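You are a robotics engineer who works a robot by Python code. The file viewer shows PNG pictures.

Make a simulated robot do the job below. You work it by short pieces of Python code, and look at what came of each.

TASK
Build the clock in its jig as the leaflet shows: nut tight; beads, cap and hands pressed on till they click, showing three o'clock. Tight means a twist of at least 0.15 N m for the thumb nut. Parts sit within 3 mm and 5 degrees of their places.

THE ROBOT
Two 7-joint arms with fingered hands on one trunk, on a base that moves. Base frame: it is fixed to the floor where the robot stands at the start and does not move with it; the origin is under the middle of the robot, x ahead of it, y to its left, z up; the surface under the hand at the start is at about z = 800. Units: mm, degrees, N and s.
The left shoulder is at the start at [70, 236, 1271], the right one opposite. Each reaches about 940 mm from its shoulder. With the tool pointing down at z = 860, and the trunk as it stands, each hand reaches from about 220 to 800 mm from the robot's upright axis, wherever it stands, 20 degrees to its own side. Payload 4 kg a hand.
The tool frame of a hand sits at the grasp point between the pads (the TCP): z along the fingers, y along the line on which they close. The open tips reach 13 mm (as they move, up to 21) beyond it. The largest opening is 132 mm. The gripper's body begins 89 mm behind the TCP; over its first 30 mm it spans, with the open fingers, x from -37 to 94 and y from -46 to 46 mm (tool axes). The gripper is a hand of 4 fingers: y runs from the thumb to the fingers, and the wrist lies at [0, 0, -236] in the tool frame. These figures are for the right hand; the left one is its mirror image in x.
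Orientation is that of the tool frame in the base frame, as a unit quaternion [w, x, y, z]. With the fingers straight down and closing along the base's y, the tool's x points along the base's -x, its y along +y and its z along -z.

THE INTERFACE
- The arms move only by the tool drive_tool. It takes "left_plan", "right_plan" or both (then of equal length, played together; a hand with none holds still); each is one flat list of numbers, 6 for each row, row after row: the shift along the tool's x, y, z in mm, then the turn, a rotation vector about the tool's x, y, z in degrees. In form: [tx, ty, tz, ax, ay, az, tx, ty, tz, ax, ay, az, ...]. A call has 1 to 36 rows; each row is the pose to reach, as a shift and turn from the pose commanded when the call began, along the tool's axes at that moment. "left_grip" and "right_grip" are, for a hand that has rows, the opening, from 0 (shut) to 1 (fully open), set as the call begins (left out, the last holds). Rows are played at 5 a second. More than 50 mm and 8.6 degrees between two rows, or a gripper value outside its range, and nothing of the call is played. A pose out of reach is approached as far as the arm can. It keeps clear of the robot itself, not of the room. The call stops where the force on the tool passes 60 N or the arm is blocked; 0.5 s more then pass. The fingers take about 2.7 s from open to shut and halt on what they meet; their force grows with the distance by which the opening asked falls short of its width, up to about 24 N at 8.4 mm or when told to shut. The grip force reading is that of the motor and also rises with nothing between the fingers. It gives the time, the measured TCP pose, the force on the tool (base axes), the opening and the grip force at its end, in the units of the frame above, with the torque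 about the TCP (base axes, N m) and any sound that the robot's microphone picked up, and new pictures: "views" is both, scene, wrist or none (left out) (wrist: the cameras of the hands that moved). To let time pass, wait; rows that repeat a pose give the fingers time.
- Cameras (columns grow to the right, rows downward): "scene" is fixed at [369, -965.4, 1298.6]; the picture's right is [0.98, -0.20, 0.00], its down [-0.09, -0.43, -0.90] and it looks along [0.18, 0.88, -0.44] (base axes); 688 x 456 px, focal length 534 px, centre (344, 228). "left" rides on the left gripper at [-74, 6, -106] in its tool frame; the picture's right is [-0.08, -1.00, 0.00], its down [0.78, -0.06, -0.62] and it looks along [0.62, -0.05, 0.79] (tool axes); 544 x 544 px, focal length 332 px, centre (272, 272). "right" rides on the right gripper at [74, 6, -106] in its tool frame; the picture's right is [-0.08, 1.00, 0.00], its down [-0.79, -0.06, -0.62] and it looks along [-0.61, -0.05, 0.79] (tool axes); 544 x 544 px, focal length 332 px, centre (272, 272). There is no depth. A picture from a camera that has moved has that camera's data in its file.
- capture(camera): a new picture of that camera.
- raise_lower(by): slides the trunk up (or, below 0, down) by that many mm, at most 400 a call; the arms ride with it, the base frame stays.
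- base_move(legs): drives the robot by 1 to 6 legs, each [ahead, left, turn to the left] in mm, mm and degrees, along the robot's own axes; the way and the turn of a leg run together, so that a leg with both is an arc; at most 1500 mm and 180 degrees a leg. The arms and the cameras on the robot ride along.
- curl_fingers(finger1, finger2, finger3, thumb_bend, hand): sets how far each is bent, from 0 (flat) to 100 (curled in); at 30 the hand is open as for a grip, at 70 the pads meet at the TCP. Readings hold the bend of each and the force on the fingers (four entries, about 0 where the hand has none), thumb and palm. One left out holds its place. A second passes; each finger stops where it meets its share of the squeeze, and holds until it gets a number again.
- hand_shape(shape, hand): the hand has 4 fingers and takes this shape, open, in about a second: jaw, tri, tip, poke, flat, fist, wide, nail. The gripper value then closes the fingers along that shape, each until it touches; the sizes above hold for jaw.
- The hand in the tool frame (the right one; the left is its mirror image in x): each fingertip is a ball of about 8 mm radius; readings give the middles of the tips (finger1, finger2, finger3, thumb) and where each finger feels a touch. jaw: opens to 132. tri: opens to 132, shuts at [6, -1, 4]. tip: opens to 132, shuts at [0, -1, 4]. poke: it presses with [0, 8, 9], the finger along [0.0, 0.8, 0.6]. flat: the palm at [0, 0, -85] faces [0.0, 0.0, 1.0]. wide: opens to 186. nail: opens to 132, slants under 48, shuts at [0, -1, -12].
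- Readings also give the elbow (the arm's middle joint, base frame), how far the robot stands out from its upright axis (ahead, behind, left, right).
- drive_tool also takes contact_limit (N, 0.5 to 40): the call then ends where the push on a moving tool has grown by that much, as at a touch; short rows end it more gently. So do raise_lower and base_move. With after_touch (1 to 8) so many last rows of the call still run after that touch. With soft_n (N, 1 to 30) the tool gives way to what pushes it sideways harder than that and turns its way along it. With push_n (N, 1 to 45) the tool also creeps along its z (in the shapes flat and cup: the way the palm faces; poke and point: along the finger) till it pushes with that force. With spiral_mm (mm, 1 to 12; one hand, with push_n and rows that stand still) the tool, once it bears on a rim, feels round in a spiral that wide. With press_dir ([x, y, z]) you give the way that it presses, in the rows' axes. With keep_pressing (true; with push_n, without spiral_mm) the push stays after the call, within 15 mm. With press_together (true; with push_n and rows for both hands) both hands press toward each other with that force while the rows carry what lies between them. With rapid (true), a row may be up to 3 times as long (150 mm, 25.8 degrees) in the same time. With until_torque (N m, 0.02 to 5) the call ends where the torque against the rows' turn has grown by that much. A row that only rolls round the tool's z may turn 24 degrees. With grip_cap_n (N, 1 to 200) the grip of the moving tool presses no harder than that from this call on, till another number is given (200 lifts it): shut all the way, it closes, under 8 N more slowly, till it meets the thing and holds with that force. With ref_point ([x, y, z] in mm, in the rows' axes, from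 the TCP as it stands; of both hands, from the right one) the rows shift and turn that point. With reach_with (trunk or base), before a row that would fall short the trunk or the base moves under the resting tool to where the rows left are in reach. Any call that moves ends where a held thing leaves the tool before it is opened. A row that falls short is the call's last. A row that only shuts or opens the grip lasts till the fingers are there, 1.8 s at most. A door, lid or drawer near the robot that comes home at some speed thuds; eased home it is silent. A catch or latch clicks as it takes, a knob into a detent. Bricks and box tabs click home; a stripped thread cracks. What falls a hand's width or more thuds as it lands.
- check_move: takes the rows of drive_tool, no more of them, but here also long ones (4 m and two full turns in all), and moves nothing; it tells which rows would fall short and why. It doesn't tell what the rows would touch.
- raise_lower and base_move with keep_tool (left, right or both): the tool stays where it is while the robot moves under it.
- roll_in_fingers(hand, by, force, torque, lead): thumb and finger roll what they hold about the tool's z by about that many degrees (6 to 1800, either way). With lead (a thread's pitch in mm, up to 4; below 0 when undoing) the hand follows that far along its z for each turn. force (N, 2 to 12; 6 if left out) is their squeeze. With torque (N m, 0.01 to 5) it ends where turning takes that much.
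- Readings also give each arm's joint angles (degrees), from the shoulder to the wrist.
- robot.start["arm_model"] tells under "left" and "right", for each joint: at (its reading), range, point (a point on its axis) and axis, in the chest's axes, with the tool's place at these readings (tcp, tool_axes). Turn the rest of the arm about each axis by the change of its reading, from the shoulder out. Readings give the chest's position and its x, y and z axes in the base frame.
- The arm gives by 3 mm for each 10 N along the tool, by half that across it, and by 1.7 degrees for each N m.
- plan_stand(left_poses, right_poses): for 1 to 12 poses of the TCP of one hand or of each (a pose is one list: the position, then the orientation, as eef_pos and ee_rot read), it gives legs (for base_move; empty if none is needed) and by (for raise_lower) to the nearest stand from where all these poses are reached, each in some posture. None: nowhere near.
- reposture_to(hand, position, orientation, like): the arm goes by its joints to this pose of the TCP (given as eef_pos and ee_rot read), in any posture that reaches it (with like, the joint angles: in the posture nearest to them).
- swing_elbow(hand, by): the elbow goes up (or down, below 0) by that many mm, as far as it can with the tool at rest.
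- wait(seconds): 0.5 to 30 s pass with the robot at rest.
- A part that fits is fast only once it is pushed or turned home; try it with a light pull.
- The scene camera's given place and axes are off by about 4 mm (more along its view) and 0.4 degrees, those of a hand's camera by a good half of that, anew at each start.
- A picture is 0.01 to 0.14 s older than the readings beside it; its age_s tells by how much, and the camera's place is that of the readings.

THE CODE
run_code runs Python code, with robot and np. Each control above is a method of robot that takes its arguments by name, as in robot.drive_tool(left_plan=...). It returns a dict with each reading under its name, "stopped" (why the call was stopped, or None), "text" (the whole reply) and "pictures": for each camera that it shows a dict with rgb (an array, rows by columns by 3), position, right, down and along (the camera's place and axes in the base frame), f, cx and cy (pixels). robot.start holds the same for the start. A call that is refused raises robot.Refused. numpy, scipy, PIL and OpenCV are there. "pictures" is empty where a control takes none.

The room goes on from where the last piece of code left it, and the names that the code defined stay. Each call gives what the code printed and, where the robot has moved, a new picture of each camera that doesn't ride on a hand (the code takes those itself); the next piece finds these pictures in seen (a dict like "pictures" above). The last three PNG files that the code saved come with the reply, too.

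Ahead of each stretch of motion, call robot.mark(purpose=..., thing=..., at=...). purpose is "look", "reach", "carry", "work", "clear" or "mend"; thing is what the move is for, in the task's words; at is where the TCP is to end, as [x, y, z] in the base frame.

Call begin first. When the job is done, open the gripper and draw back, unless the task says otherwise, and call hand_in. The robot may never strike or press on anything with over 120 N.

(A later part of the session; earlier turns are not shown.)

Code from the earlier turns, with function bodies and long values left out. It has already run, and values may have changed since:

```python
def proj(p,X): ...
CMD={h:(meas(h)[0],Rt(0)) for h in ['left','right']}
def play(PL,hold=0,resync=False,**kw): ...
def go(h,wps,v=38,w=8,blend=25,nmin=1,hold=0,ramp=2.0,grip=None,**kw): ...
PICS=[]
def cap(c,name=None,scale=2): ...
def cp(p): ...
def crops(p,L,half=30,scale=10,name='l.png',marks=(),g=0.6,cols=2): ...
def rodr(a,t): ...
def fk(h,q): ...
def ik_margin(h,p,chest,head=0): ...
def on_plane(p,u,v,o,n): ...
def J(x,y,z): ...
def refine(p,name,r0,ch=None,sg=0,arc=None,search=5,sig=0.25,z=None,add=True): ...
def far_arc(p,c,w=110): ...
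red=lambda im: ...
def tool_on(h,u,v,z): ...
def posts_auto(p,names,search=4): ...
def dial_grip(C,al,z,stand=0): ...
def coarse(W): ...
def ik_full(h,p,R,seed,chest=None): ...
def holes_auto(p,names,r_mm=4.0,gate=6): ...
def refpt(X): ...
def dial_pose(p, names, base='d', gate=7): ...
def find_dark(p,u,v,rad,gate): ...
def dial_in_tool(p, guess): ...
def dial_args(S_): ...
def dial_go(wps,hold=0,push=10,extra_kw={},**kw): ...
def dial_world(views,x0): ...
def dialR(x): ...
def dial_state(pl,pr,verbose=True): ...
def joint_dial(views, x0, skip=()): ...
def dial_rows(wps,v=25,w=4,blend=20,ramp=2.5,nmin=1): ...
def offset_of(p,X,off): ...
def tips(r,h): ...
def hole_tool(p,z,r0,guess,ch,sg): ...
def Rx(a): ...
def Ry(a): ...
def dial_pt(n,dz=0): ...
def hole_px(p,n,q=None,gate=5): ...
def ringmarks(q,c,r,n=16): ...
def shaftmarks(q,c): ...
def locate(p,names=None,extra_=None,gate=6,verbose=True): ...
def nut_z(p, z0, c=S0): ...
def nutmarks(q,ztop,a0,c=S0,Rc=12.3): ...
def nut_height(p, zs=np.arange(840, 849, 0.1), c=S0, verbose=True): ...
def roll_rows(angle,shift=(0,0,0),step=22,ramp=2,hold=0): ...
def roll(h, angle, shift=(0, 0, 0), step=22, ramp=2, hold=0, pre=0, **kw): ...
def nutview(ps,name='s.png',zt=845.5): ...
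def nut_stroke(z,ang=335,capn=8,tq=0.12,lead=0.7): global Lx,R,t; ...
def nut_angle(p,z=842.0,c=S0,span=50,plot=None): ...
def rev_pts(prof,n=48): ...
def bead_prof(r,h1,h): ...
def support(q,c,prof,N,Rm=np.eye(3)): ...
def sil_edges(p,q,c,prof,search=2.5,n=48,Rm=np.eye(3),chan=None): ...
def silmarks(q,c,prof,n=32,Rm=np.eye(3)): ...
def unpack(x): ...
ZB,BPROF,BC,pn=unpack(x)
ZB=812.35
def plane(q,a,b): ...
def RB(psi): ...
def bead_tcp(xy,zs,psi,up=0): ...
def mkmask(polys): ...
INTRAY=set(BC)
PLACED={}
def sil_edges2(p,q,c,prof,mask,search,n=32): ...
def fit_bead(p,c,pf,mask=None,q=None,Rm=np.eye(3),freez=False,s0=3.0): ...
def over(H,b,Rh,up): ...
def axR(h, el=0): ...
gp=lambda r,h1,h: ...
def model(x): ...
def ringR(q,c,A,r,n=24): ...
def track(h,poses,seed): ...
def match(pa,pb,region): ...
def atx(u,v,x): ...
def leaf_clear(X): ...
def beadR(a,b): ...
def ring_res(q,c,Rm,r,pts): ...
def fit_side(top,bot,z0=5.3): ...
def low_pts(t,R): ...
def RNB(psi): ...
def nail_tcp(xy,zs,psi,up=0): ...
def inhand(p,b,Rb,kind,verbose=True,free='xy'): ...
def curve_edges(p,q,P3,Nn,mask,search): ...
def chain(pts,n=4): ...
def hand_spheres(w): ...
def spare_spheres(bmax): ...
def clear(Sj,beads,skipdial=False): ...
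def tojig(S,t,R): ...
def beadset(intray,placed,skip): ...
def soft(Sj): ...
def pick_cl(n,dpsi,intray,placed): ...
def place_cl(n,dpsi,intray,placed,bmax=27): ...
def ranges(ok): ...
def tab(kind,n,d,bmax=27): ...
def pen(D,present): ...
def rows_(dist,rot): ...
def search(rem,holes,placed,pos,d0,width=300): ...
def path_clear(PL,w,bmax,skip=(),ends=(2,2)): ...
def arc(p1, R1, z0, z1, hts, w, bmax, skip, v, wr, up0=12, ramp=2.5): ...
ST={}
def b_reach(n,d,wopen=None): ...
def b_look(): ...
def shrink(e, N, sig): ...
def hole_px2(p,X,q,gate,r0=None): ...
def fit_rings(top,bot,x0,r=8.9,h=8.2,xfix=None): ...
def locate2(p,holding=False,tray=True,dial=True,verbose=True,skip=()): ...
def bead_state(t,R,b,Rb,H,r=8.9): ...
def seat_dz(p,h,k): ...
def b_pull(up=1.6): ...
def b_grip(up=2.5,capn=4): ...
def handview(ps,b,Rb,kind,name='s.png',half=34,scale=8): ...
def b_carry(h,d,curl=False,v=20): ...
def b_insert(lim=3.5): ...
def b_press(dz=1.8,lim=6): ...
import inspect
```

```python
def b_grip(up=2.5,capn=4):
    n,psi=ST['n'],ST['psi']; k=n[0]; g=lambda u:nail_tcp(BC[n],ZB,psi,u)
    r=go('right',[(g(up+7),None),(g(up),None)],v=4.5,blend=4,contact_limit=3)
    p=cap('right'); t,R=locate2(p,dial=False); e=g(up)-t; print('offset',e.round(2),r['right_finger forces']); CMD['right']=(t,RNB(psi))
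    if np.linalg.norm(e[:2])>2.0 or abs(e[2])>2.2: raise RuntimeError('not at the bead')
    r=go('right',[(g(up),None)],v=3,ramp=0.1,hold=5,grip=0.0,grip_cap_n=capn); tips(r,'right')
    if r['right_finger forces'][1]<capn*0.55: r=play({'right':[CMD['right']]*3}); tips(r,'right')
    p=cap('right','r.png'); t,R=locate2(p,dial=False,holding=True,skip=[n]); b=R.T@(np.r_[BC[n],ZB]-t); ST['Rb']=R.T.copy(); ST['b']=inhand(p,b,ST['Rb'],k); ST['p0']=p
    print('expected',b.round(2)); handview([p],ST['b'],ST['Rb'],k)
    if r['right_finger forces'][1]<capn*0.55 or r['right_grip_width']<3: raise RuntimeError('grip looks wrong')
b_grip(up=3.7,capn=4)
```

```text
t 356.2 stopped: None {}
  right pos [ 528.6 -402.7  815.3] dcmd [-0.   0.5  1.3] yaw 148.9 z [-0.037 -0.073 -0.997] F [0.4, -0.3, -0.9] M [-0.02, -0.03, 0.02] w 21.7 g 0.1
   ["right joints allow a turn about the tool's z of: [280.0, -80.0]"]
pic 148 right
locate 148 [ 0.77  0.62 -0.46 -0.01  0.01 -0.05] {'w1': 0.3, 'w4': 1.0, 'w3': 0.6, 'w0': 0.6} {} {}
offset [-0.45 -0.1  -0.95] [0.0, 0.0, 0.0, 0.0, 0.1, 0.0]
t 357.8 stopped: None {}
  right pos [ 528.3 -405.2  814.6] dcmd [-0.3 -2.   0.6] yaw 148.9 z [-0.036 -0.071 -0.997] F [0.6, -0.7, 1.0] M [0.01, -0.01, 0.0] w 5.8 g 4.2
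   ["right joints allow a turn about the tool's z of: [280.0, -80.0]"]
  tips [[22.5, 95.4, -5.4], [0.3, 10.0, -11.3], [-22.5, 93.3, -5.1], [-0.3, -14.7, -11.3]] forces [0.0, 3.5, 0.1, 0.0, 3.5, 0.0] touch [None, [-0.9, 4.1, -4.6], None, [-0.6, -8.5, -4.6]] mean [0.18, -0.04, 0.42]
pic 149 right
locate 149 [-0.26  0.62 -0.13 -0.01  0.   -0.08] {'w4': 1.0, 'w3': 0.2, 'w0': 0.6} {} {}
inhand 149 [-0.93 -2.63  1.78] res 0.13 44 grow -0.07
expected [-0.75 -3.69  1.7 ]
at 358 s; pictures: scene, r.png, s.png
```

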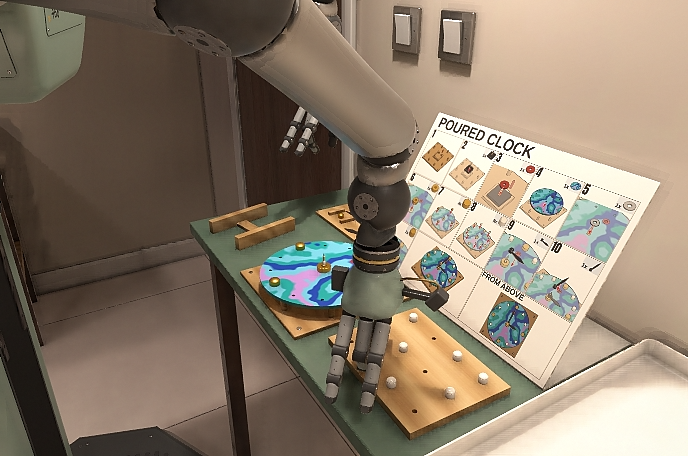

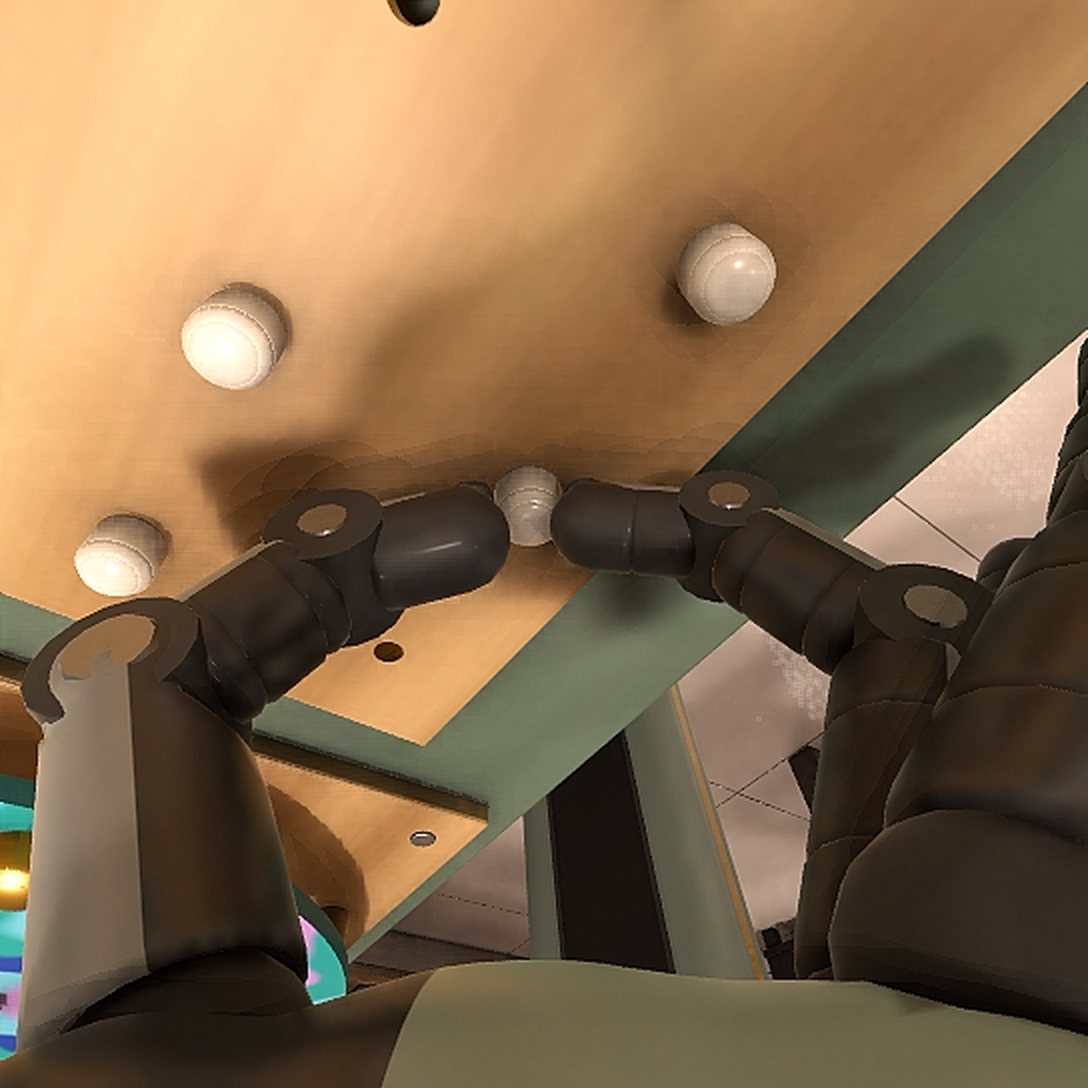

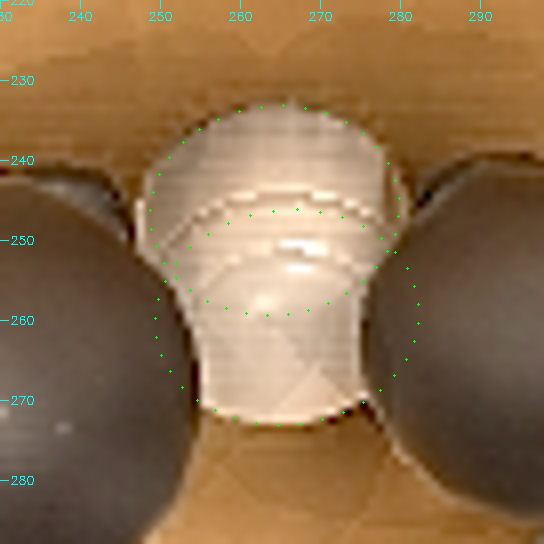

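```python
b_carry(2,150)
```

```text
arc: height 28 clear (23.2, 'dial', 12) rows 15
t 361.1 stopped: None {}
  right pos [ 573.9 -237.   846. ] dcmd [-0.1  0.8 -1.1] yaw 169.0 z [-0.016 -0.083 -0.996] F [-0.3, -0.1, 0.2] M [0.02, -0.01, -0.04] w 5.3 g 4.1
   ["right joints allow a turn about the tool's z of: [290.0, -80.0]"]
  tips [[23.3, 87.2, -1.2], [0.3, 10.0, -11.3], [-23.7, 86.7, -0.5], [-0.3, -14.7, -11.3]] forces [0.0, 3.7, 0.0, 0.1, 3.6, 0.0] touch [None, [-1.6, 3.1, -3.5], None, [-0.5, -8.1, -4.4]] mean None
pic 150 right
locate 150 [-0.14  0.61  0.15  0.02  0.04 -0.24] {'12': 0.6, '6': 0.8} {1: 0.1, 4: 0.0, 5: 0.0, 7: 0.0} {'rim': (65, 0.11)}
inhand 150 [-0.93 -2.72  2.28] res 0.15 44 grow 0.54
bead - hole [ 0.11  0.3  10.85]
moved in hand 0.5
at 361 s; pictures: scene, r.png, s.png
```

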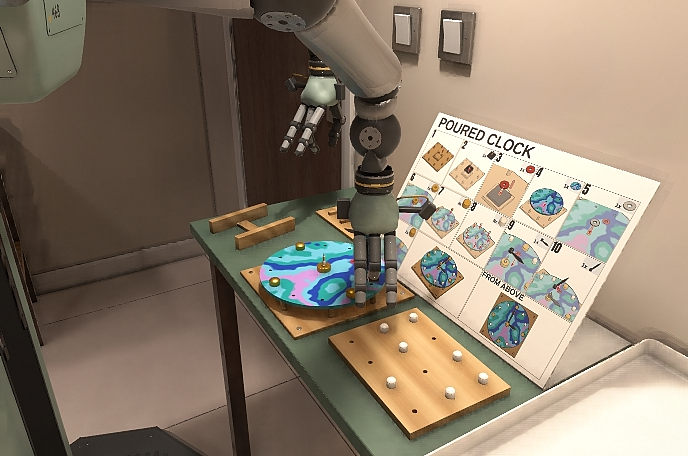

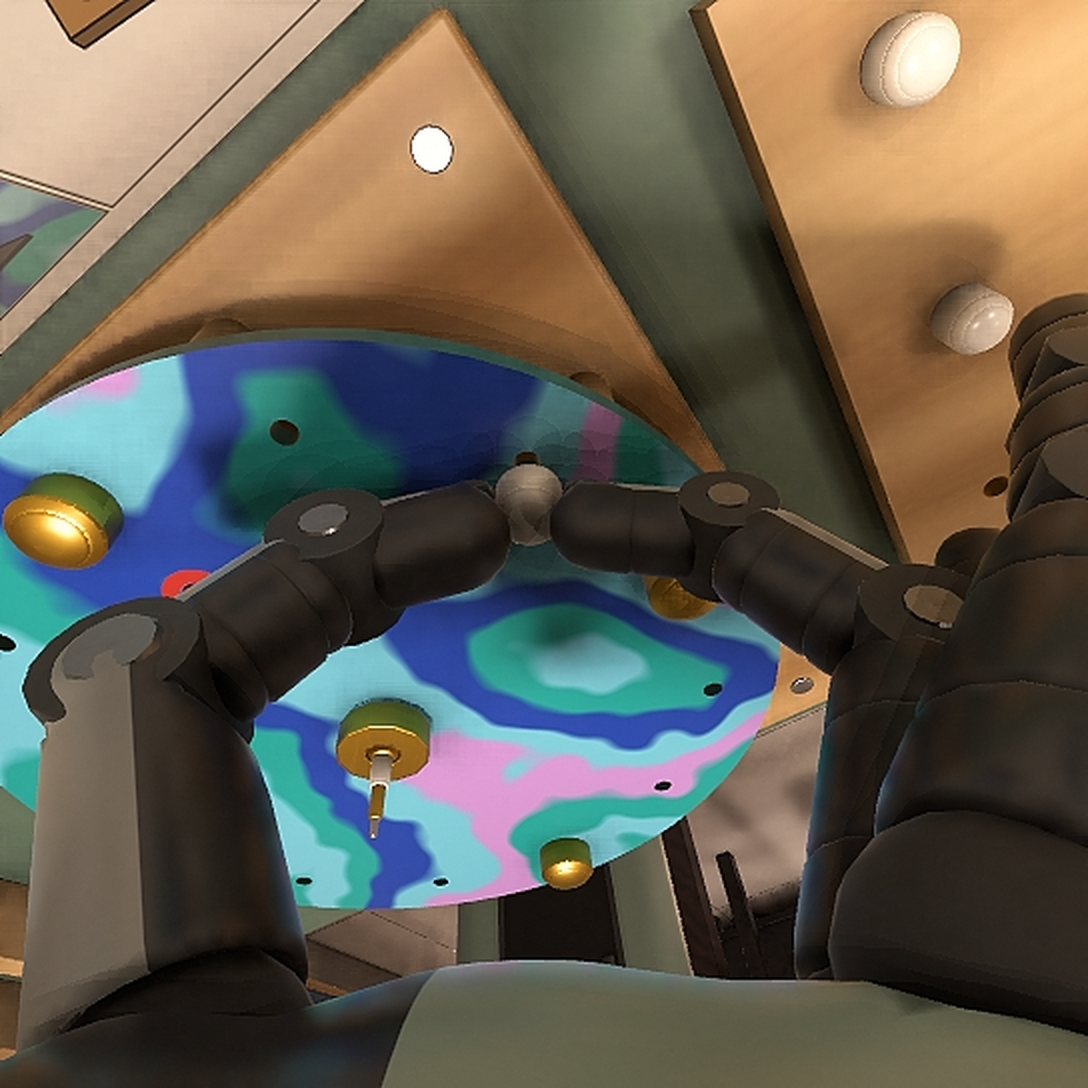

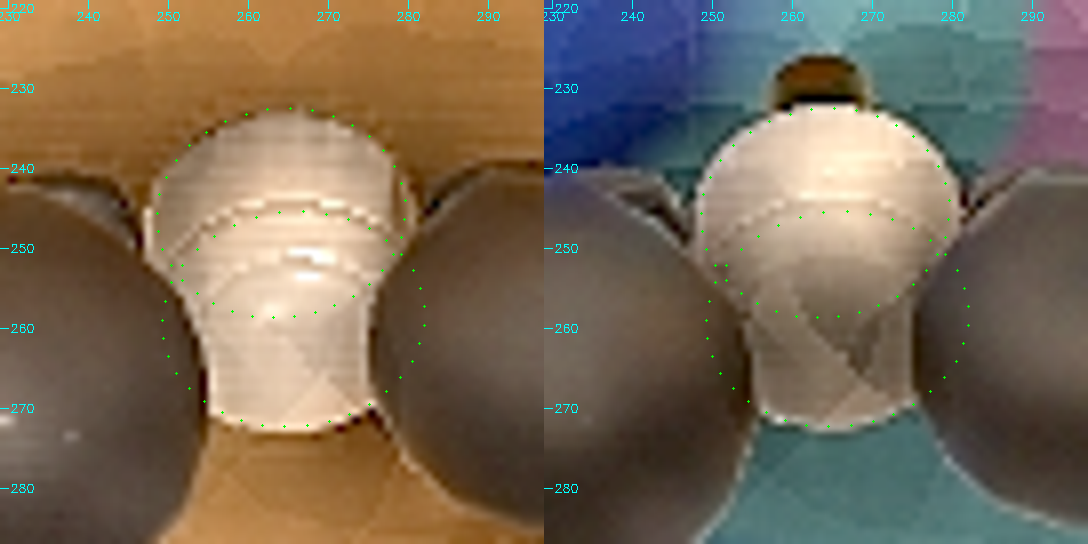

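```python
if b_insert(): b_pull()
print(PLACED)
```

```text
t 363.3 stopped: None {'heard': 'snap'}
  right pos [ 573.9 -237.6  835.1] dcmd [-0.1  0.2  2.3] yaw 169.0 z [-0.014 -0.081 -0.997] F [-0.2, 0.0, 5.2] M [0.05, -0.02, 0.01] w 6.3 g 4.2
   ["right joints allow a turn about the tool's z of: [290.0, -80.0]", 'heard: snap']
  tips [[23.3, 87.2, -1.2], [0.3, 10.0, -11.3], [-23.7, 86.7, -0.5], [0.6, -13.8, -12.5]] forces [0.0, 5.5, 0.0, 0.0, 5.4, 0.1] touch [None, [-0.8, 5.2, -4.1], None, [-1.0, -8.7, -4.7]] mean None
pic 151 right
locate 151 [ 1.46 -0.27 -0.14  0.06  0.   -0.07] {'12': 0.7, '3': 1.3, '6': 1.1} {4: 0.1, 5: 0.0, 7: 0.1} {'rim': (65, 0.13)}
snap True above seat (-0.31, 0.36) hand-held model [ 0.34  0.23 -0.57]
t 364.4 stopped: None {}
  right pos [ 573.3 -237.9  837.1] dcmd [-0.7 -0.1  0.5] yaw 169.0 z [-0.016 -0.081 -0.997] F [-0.5, -0.1, -0.8] M [0.0, -0.01, 0.01] w 5.6 g 4.3
   ["right joints allow a turn about the tool's z of: [290.0, -80.0]"]
  tips [[23.3, 87.2, -1.2], [0.0, 9.9, -9.6], [-23.7, 86.7, -0.5], [-0.1, -14.6, -13.0]] forces [0.0, 3.3, 0.0, 0.1, 3.5, 0.0] touch [None, [-0.6, 3.9, -4.0], None, [-1.7, -8.1, -4.2]] mean [-0.03, -0.15, -1.56]
pic 152 right
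locate 152 [-0.26 -1.26  0.6  -0.09 -0.01 -0.25] {'12': 0.2, '3': 1.9, '6': 1.0} {1: 0.0, 4: 0.1, 5: 0.1, 7: 0.2} {'rim': (66, 0.1)}
hand rose 0.79 bead above seat (-0.14, 0.37)
{12: 'g', 9: 'g', 3: 'g', 6: 'g', 2: 'w'}
at 364 s; pictures: scene, r.png, s.png
```

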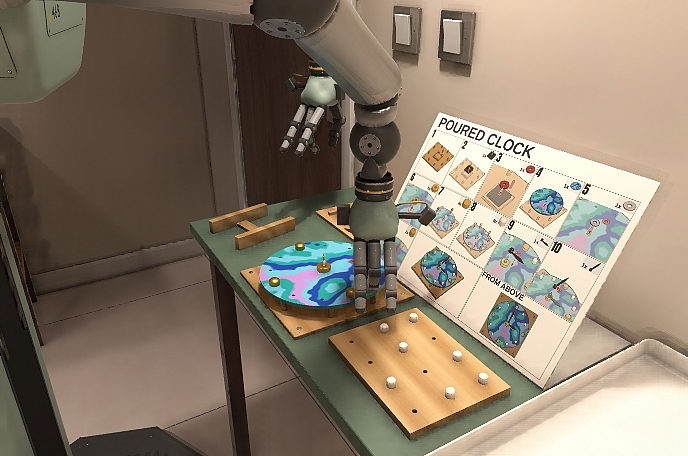

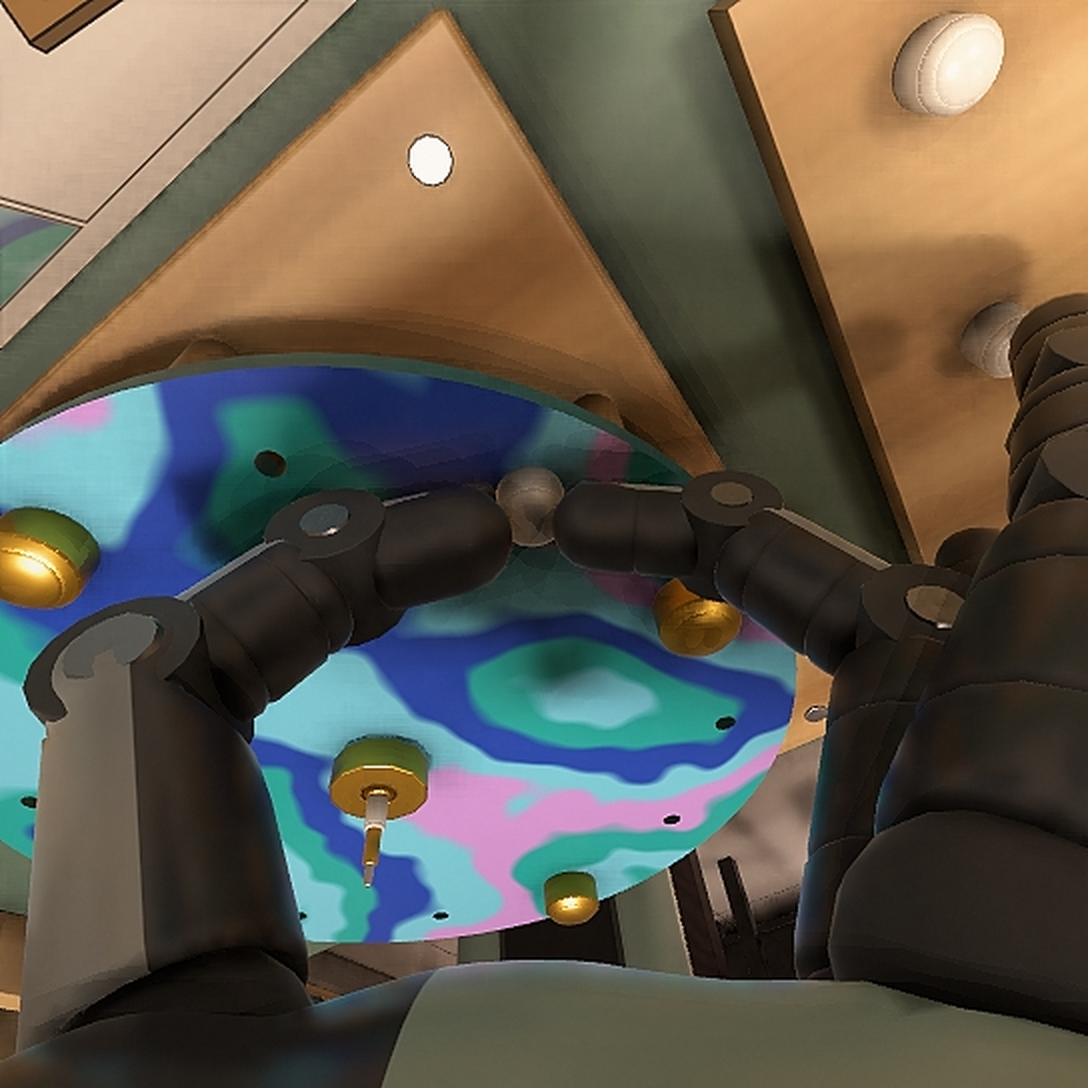

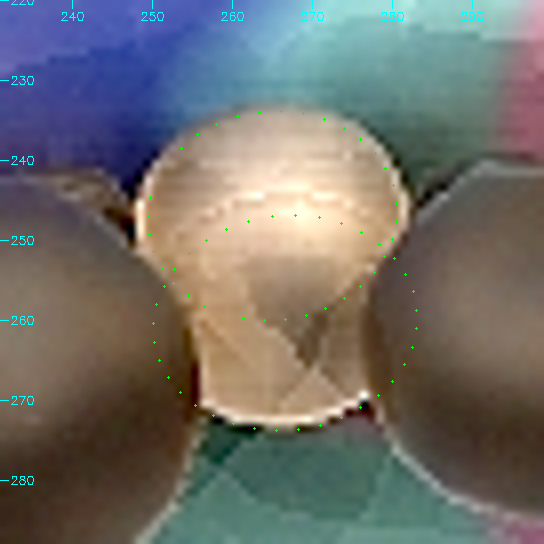

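```python
print(pick_cl('w5',85,INTRAY,PLACED), place_cl(11,-20,INTRAY-{'w5'},PLACED))
b_reach('w5',85,wopen=22)
b_grip(up=3.7,capn=4)
```

```text
(np.float64(6.040812751558972), np.float64(9.231535983062031), 'w2') (np.float64(7.478531703073308), 12)
arc: height 22 clear (22.9, 'dial', 2) rows 12
t 369.2 stopped: None {}
  right pos [ 663.1 -467.1  827.5] dcmd [-0.   0.8  1.2] yaw 104.1 z [-0.074 -0.026 -0.997] F [0.2, 0.6, -0.4] M [0.02, -0.01, -0.01] w 22.0 g 0.1
   ["right joints allow a turn about the tool's z of: [280.0, -100.0]"]
pic 153 right
locate 153 [-0.03  0.18  0.03 -0.    0.01 -0.02] {'w2': 0.3, 'w4': 0.9, 'w5': 0.1, 'w6': 0.3, 'w3': 0.3, 'w7': 0.3} {} {}
bead fit [0.07 0.07] 0.31 51
offset [ 0.4  0.2 -2.1] w 22.0
t 370.8 stopped: None {}
  right pos [ 663.9 -467.2  814.9] dcmd [0.7 0.7 0.9] yaw 104.1 z [-0.074 -0.026 -0.997] F [-0.2, 0.7, -0.1] M [0.02, -0.01, -0.01] w 22.0 g 0.0
   ["right joints allow a turn about the tool's z of: [270.0, -100.0]"]
pic 154 right
locate 154 [-1.08  0.32 -0.26 -0.01 -0.01 -0.02] {'w2': 0.1, 'w4': 0.7, 'w5': 0.9, 'w6': 0.2, 'w3': 0.3, 'w7': 0.1} {} {}
offset [-0.75 -0.51 -0.1 ] [0.1, 0.1, 0.0, 0.0, 0.1, 0.1]
t 373.0 stopped: None {}
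  right pos [ 663.9 -467.   815.3] dcmd [0.7 0.9 1.3] yaw 104.2 z [-0.074 -0.026 -0.997] F [-0.1, 0.2, 1.7] M [0.0, 0.0, 0.01] w 5.8 g 3.6
   ["right joints allow a turn about the tool's z of: [270.0, -100.0]"]
  tips [[23.4, 88.2, -0.7], [-0.1, 10.4, -11.0], [-22.6, 90.1, -1.7], [-0.2, -14.1, -12.4]] forces [0.0, 3.8, 0.0, 0.1, 3.9, 0.0] touch [None, [1.4, 5.1, -3.9], None, [-0.3, -8.2, -5.8]] mean [0.11, -0.35, 1.31]
pic 155 right
locate 155 [-0.89  0.32 -0.17 -0.02 -0.01 -0.01] {'w2': 0.4, 'w4': 0.8, 'w6': 0.5, 'w3': 0.3, 'w7': 0.3} {} {}
inhand 155 [ 0.49 -2.09  1.91] res 0.2 44 grow 0.15
expected [ 0.5 -2.3  1.9]
at 373 s; pictures: scene, r.png, s.png
```

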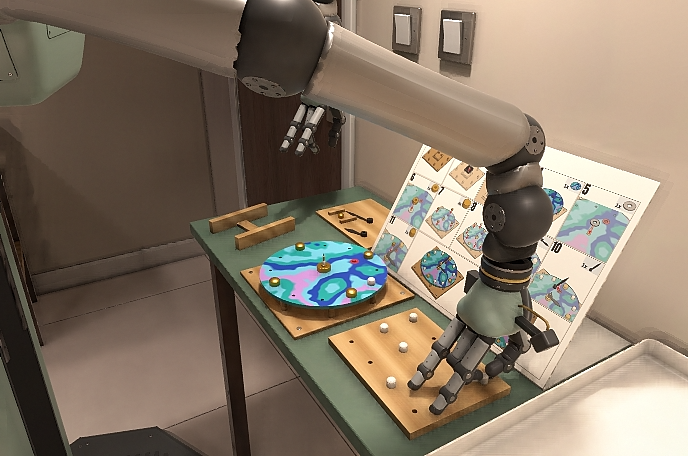

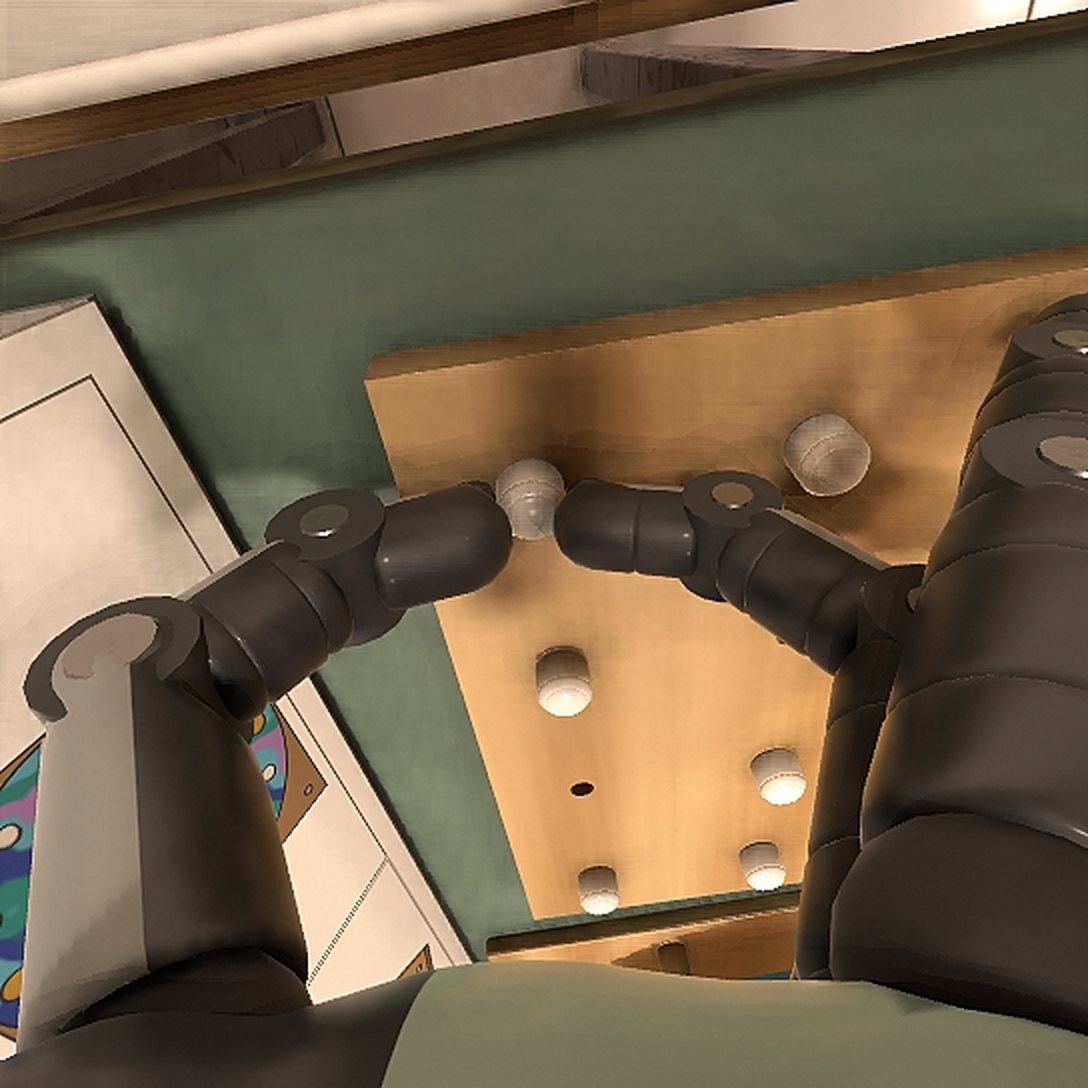

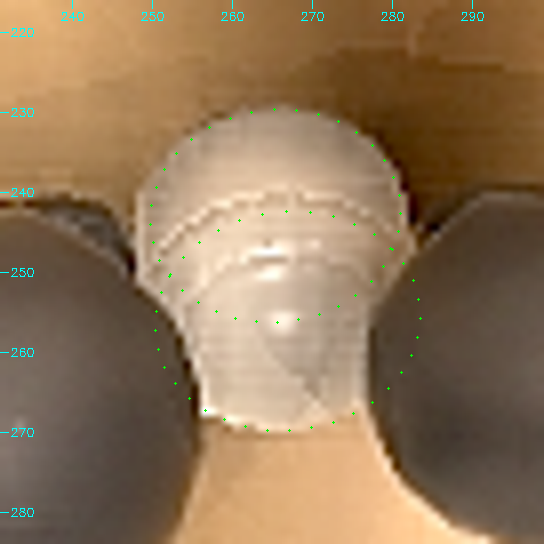

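```python
b_carry(11,-20,v=24)
```

```text
arc: height 28 clear (6.9, 2, 10) rows 22
t 378.4 stopped: None {}
  right pos [ 564.1 -103.5  845.9] dcmd [-1.3 -0.1 -1.3] yaw -0.9 z [ 0.003  0.074 -0.997] F [0.1, -0.4, 0.0] M [0.01, 0.01, 0.0] w 5.8 g 4.4
   ["right joints allow a turn about the tool's z of: [120.0, -260.0]"]
  tips [[23.4, 88.2, -0.7], [-0.1, 10.4, -11.0], [-22.6, 90.1, -1.7], [-0.6, -15.0, -11.3]] forces [0.0, 3.4, 0.1, 0.1, 3.3, 0.1] touch [None, [1.2, 4.4, -3.6], None, [0.0, -7.9, -4.3]] mean None
pic 156 right
locate 156 [ 1.49 -0.13 -0.29  0.    0.02  0.01] {} {10: 0.0} {'rim': (26, 0.15)}
inhand 156 [ 0.49 -2.51  2.5 ] res 0.15 44 grow 0.55
bead - hole [-0.91 -0.52 10.24]
moved in hand 0.72
at 378 s; pictures: scene, r.png, s.png
```

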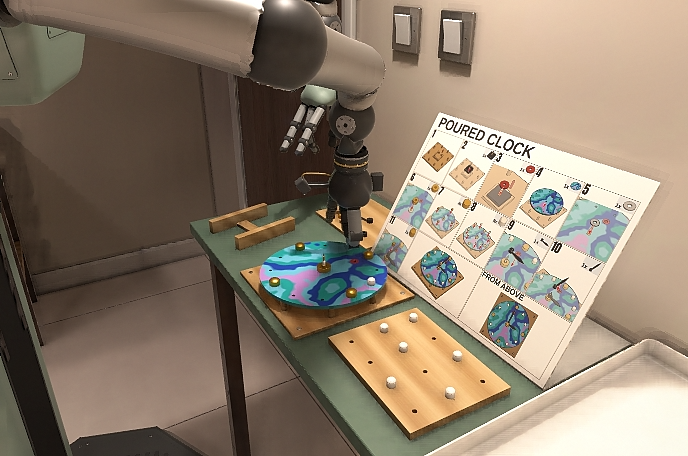

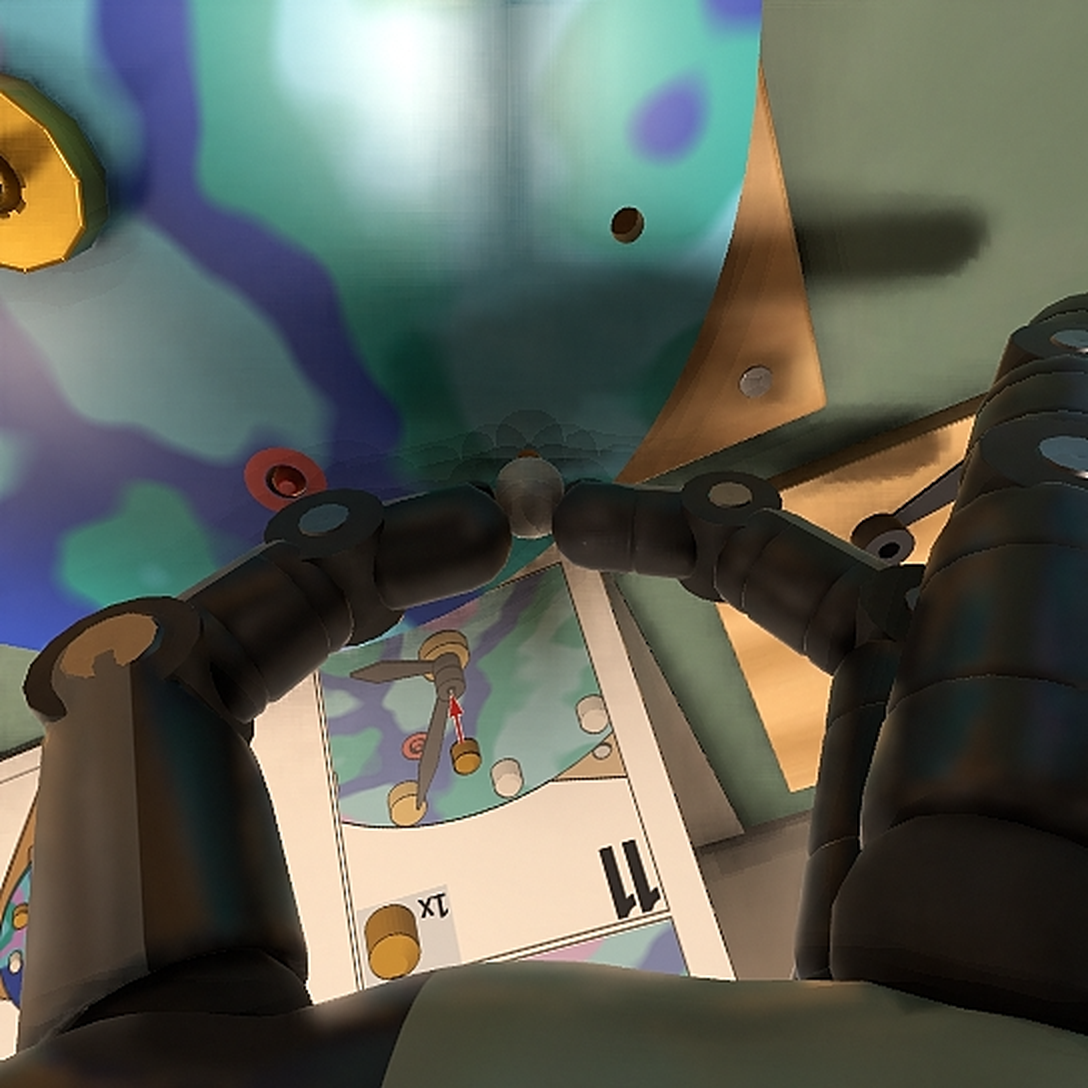

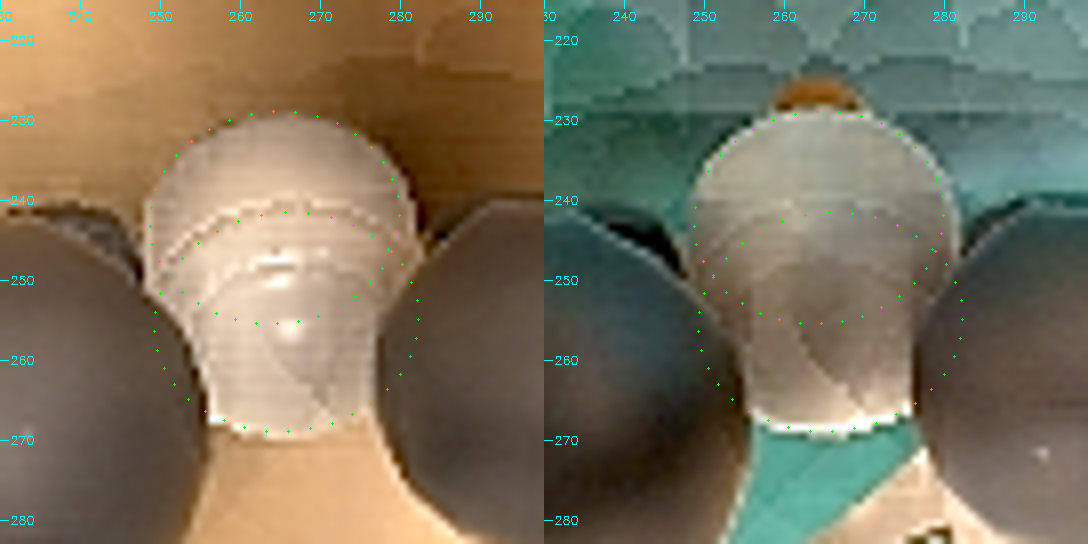

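```python
p=PICS[-1]; q=cp(p)
crops(p,[tuple(proj(q,dial_pt(11))),tuple(proj(q,dial_pt(10)))],20,14,'s.png',cols=2,g=0.7,marks=ringmarks(q,dial_pt(11),2.55,24)+ringmarks(q,dial_pt(10),2.55,24))
```

```text
at 378 s; pictures: s.png
```

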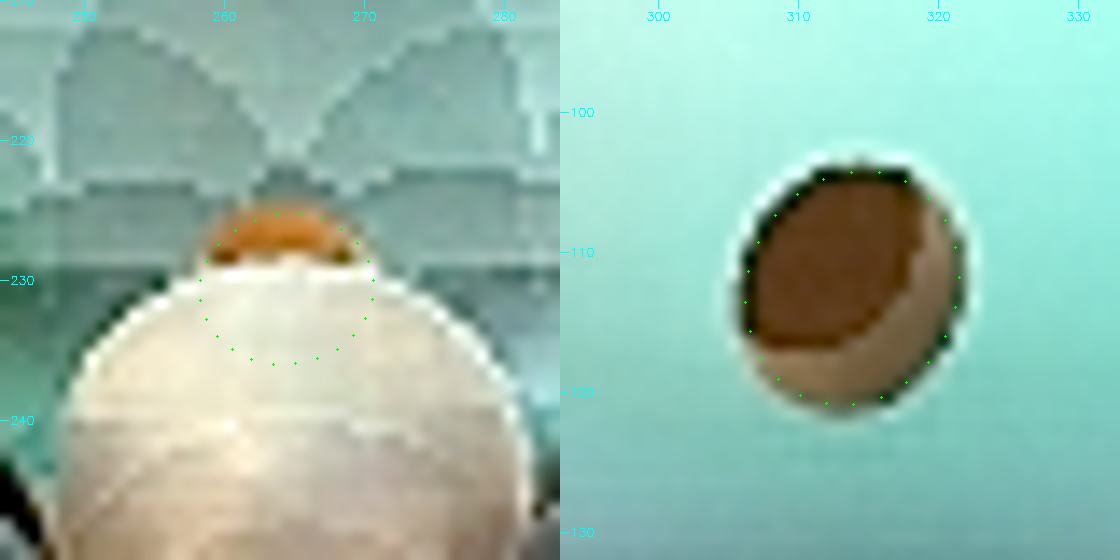

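```python
if b_insert(): b_pull()
print(PLACED)
```

```text
t 380.8 stopped: stopped in row 10 (right hand): the force on the tool changed by as much as was asked; the commanded pose now lies on the row's line, as far along as the tool got {'heard': 'snap'}
  right pos [ 565.2 -101.8  835.5] dcmd [0. 0. 0.] yaw -0.9 z [ 0.003  0.072 -0.997] F [0.7, 0.5, 0.0] M [0.0, 0.01, -0.03] w 6.2 g 4.0
   ["right joints allow a turn about the tool's z of: [120.0, -260.0]", 'heard: snap', "stopped in row 10 (right hand): the force on the tool changed by as much as was asked; the commanded pose now lies on the row's line, as far along as the tool got"]
  tips [[23.4, 88.2, -0.7], [-0.1, 10.4, -11.0], [-22.6, 90.1, -1.7], [-0.6, -15.0, -11.3]] forces [0.0, 3.3, 0.1, 0.0, 3.9, 0.1] touch [None, [0.6, 4.1, -4.1], None, [0.4, -7.6, -3.0]] mean None
pic 157 right
locate 157 [-0.08  0.71  0.17 -0.02  0.   -0.02] {} {10: 0.0} {'rim': (40, 0.11)}
snap True above seat (-0.16, 0.14) hand-held model [-0.26  0.02 -0.06]
t 381.7 stopped: None {}
  right pos [ 565.3 -102.4  836.6] dcmd [ 0.1 -0.6 -0.7] yaw -0.9 z [ 0.003  0.072 -0.997] F [-0.8, -0.1, -2.2] M [0.02, 0.01, 0.0] w 5.9 g 3.8
   ["right joints allow a turn about the tool's z of: [120.0, -260.0]"]
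  tips [[23.4, 88.2, -0.7], [-0.1, 10.4, -11.0], [-22.6, 90.1, -1.7], [-0.6, -15.0, -11.3]] forces [0.0, 2.9, 0.0, 0.1, 3.0, 0.0] touch [None, [0.9, 4.1, -4.7], None, [0.0, -7.9, -4.4]] mean [-0.51, -0.21, -1.27]
pic 158 right
locate 158 [-0.51 -0.01 -0.71 -0.03  0.01 -0.14] {} {10: 0.1} {'rim': (39, 0.2)}
hand rose 0.58 bead above seat (-0.19, 0.26)
{12: 'g', 9: 'g', 3: 'g', 6: 'g', 2: 'w', 11: 'w'}
at 382 s; pictures: scene, r.png, s.png
```

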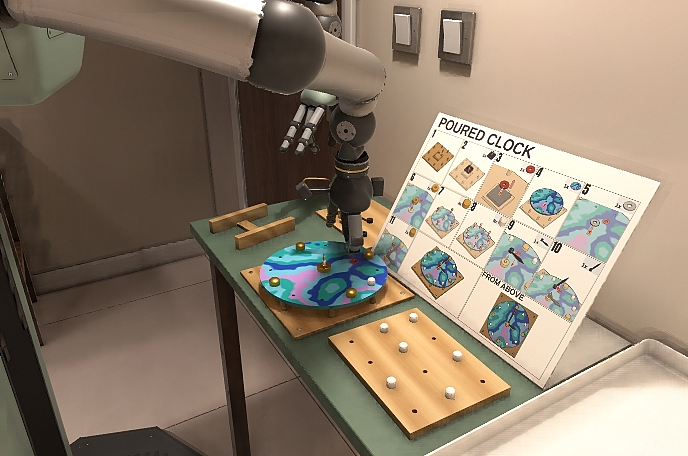

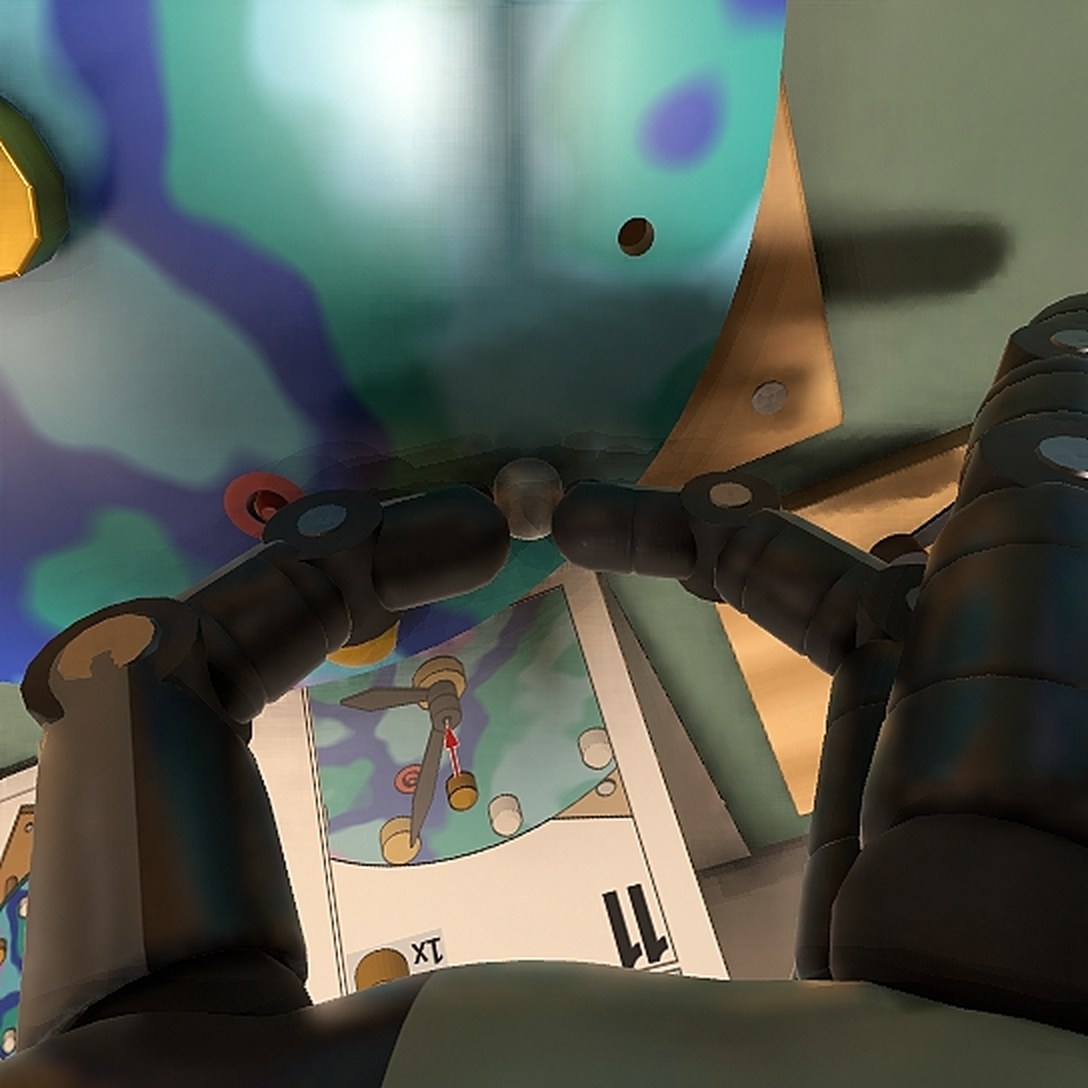

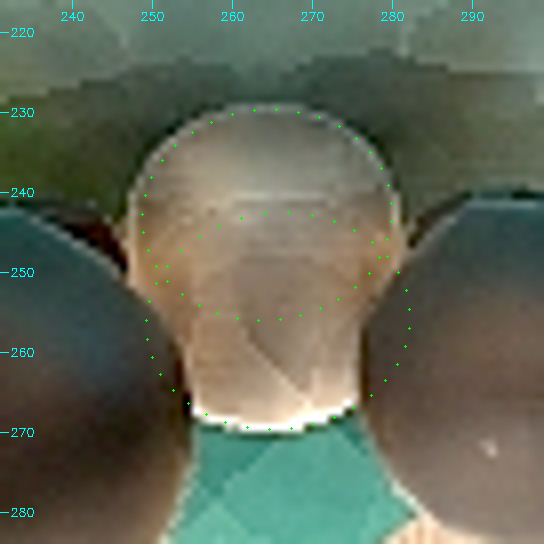

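```python
print(pick_cl('w6',0,INTRAY,PLACED), place_cl(10,0,INTRAY-{'w6'},PLACED))
b_reach('w6',0,wopen=22)
b_grip(up=3.7,capn=4)
```

```text
(np.float64(8.097664459470185), np.float64(9.231535983062031), 'sw7') (np.float64(16.20843899318443), 11)
arc: height 22 clear (11.2, 2, 9) rows 15
t 386.8 stopped: None {}
  right pos [ 650.4 -415.9  828. ] dcmd [ 0.9 -1.   1.7] yaw 19.1 z [-0.023  0.065 -0.998] F [0.3, -0.3, 0.6] M [0.01, 0.01, 0.0] w 21.5 g 0.1
   ["right joints allow a turn about the tool's z of: [190.0, -200.0]"]
pic 159 right
locate 159 [ 0.45  0.48 -0.22 -0.01  0.02  0.02] {'w2': 0.2, 'w6': 0.4, 'w3': 0.2, 'w7': 0.4} {} {}
bead fit [0.11 0.  ] 0.59 45
offset [-2.4  0.3 -1.9] w 21.5
t 388.2 stopped: None {}
  right pos [ 648.  -413.7  814.6] dcmd [-1.6  1.2  0.6] yaw 19.1 z [-0.023  0.065 -0.998] F [0.0, -0.7, 0.5] M [-0.02, -0.01, -0.05] w 21.5 g 0.1
   ["right joints allow a turn about the tool's z of: [190.0, -200.0]"]
pic 160 right
locate 160 [-0.25  1.17  0.11 -0.02  0.01 -0.06] {'w2': 0.2, 'w6': 0.6, 'w3': 0.3, 'w7': 0.4} {} {}
offset [ 0.77 -0.72  0.06] [0.0, 0.1, 0.0, 0.0, 0.0, 0.1]
t 389.9 stopped: None {}
  right pos [ 649.3 -415.9  814.9] dcmd [-0.3 -1.   0.9] yaw 19.1 z [-0.023  0.065 -0.998] F [0.2, -0.2, 0.4] M [-0.04, 0.0, 0.01] w 6.1 g 4.0
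   ["right joints allow a turn about the tool's z of: [190.0, -200.0]"]
  tips [[23.6, 92.1, -4.0], [-0.1, 9.9, -10.8], [-22.5, 93.0, -3.6], [0.3, -14.6, -11.9]] forces [0.0, 3.9, 0.0, 0.0, 3.7, 0.0] touch [None, [0.1, 3.5, -4.6], None, [0.9, -7.8, -4.7]] mean [0.07, -0.11, 0.48]
pic 161 right
locate 161 [-0.45  0.9  -0.93 -0.   -0.01 -0.02] {'w2': 0.6, 'w3': 0.4} {} {}
inhand 161 [ 0.95 -2.48  1.28] res 0.18 44 grow 0.23
expected [ 0.28 -2.77  1.26]
at 390 s; pictures: scene, r.png, s.png
```

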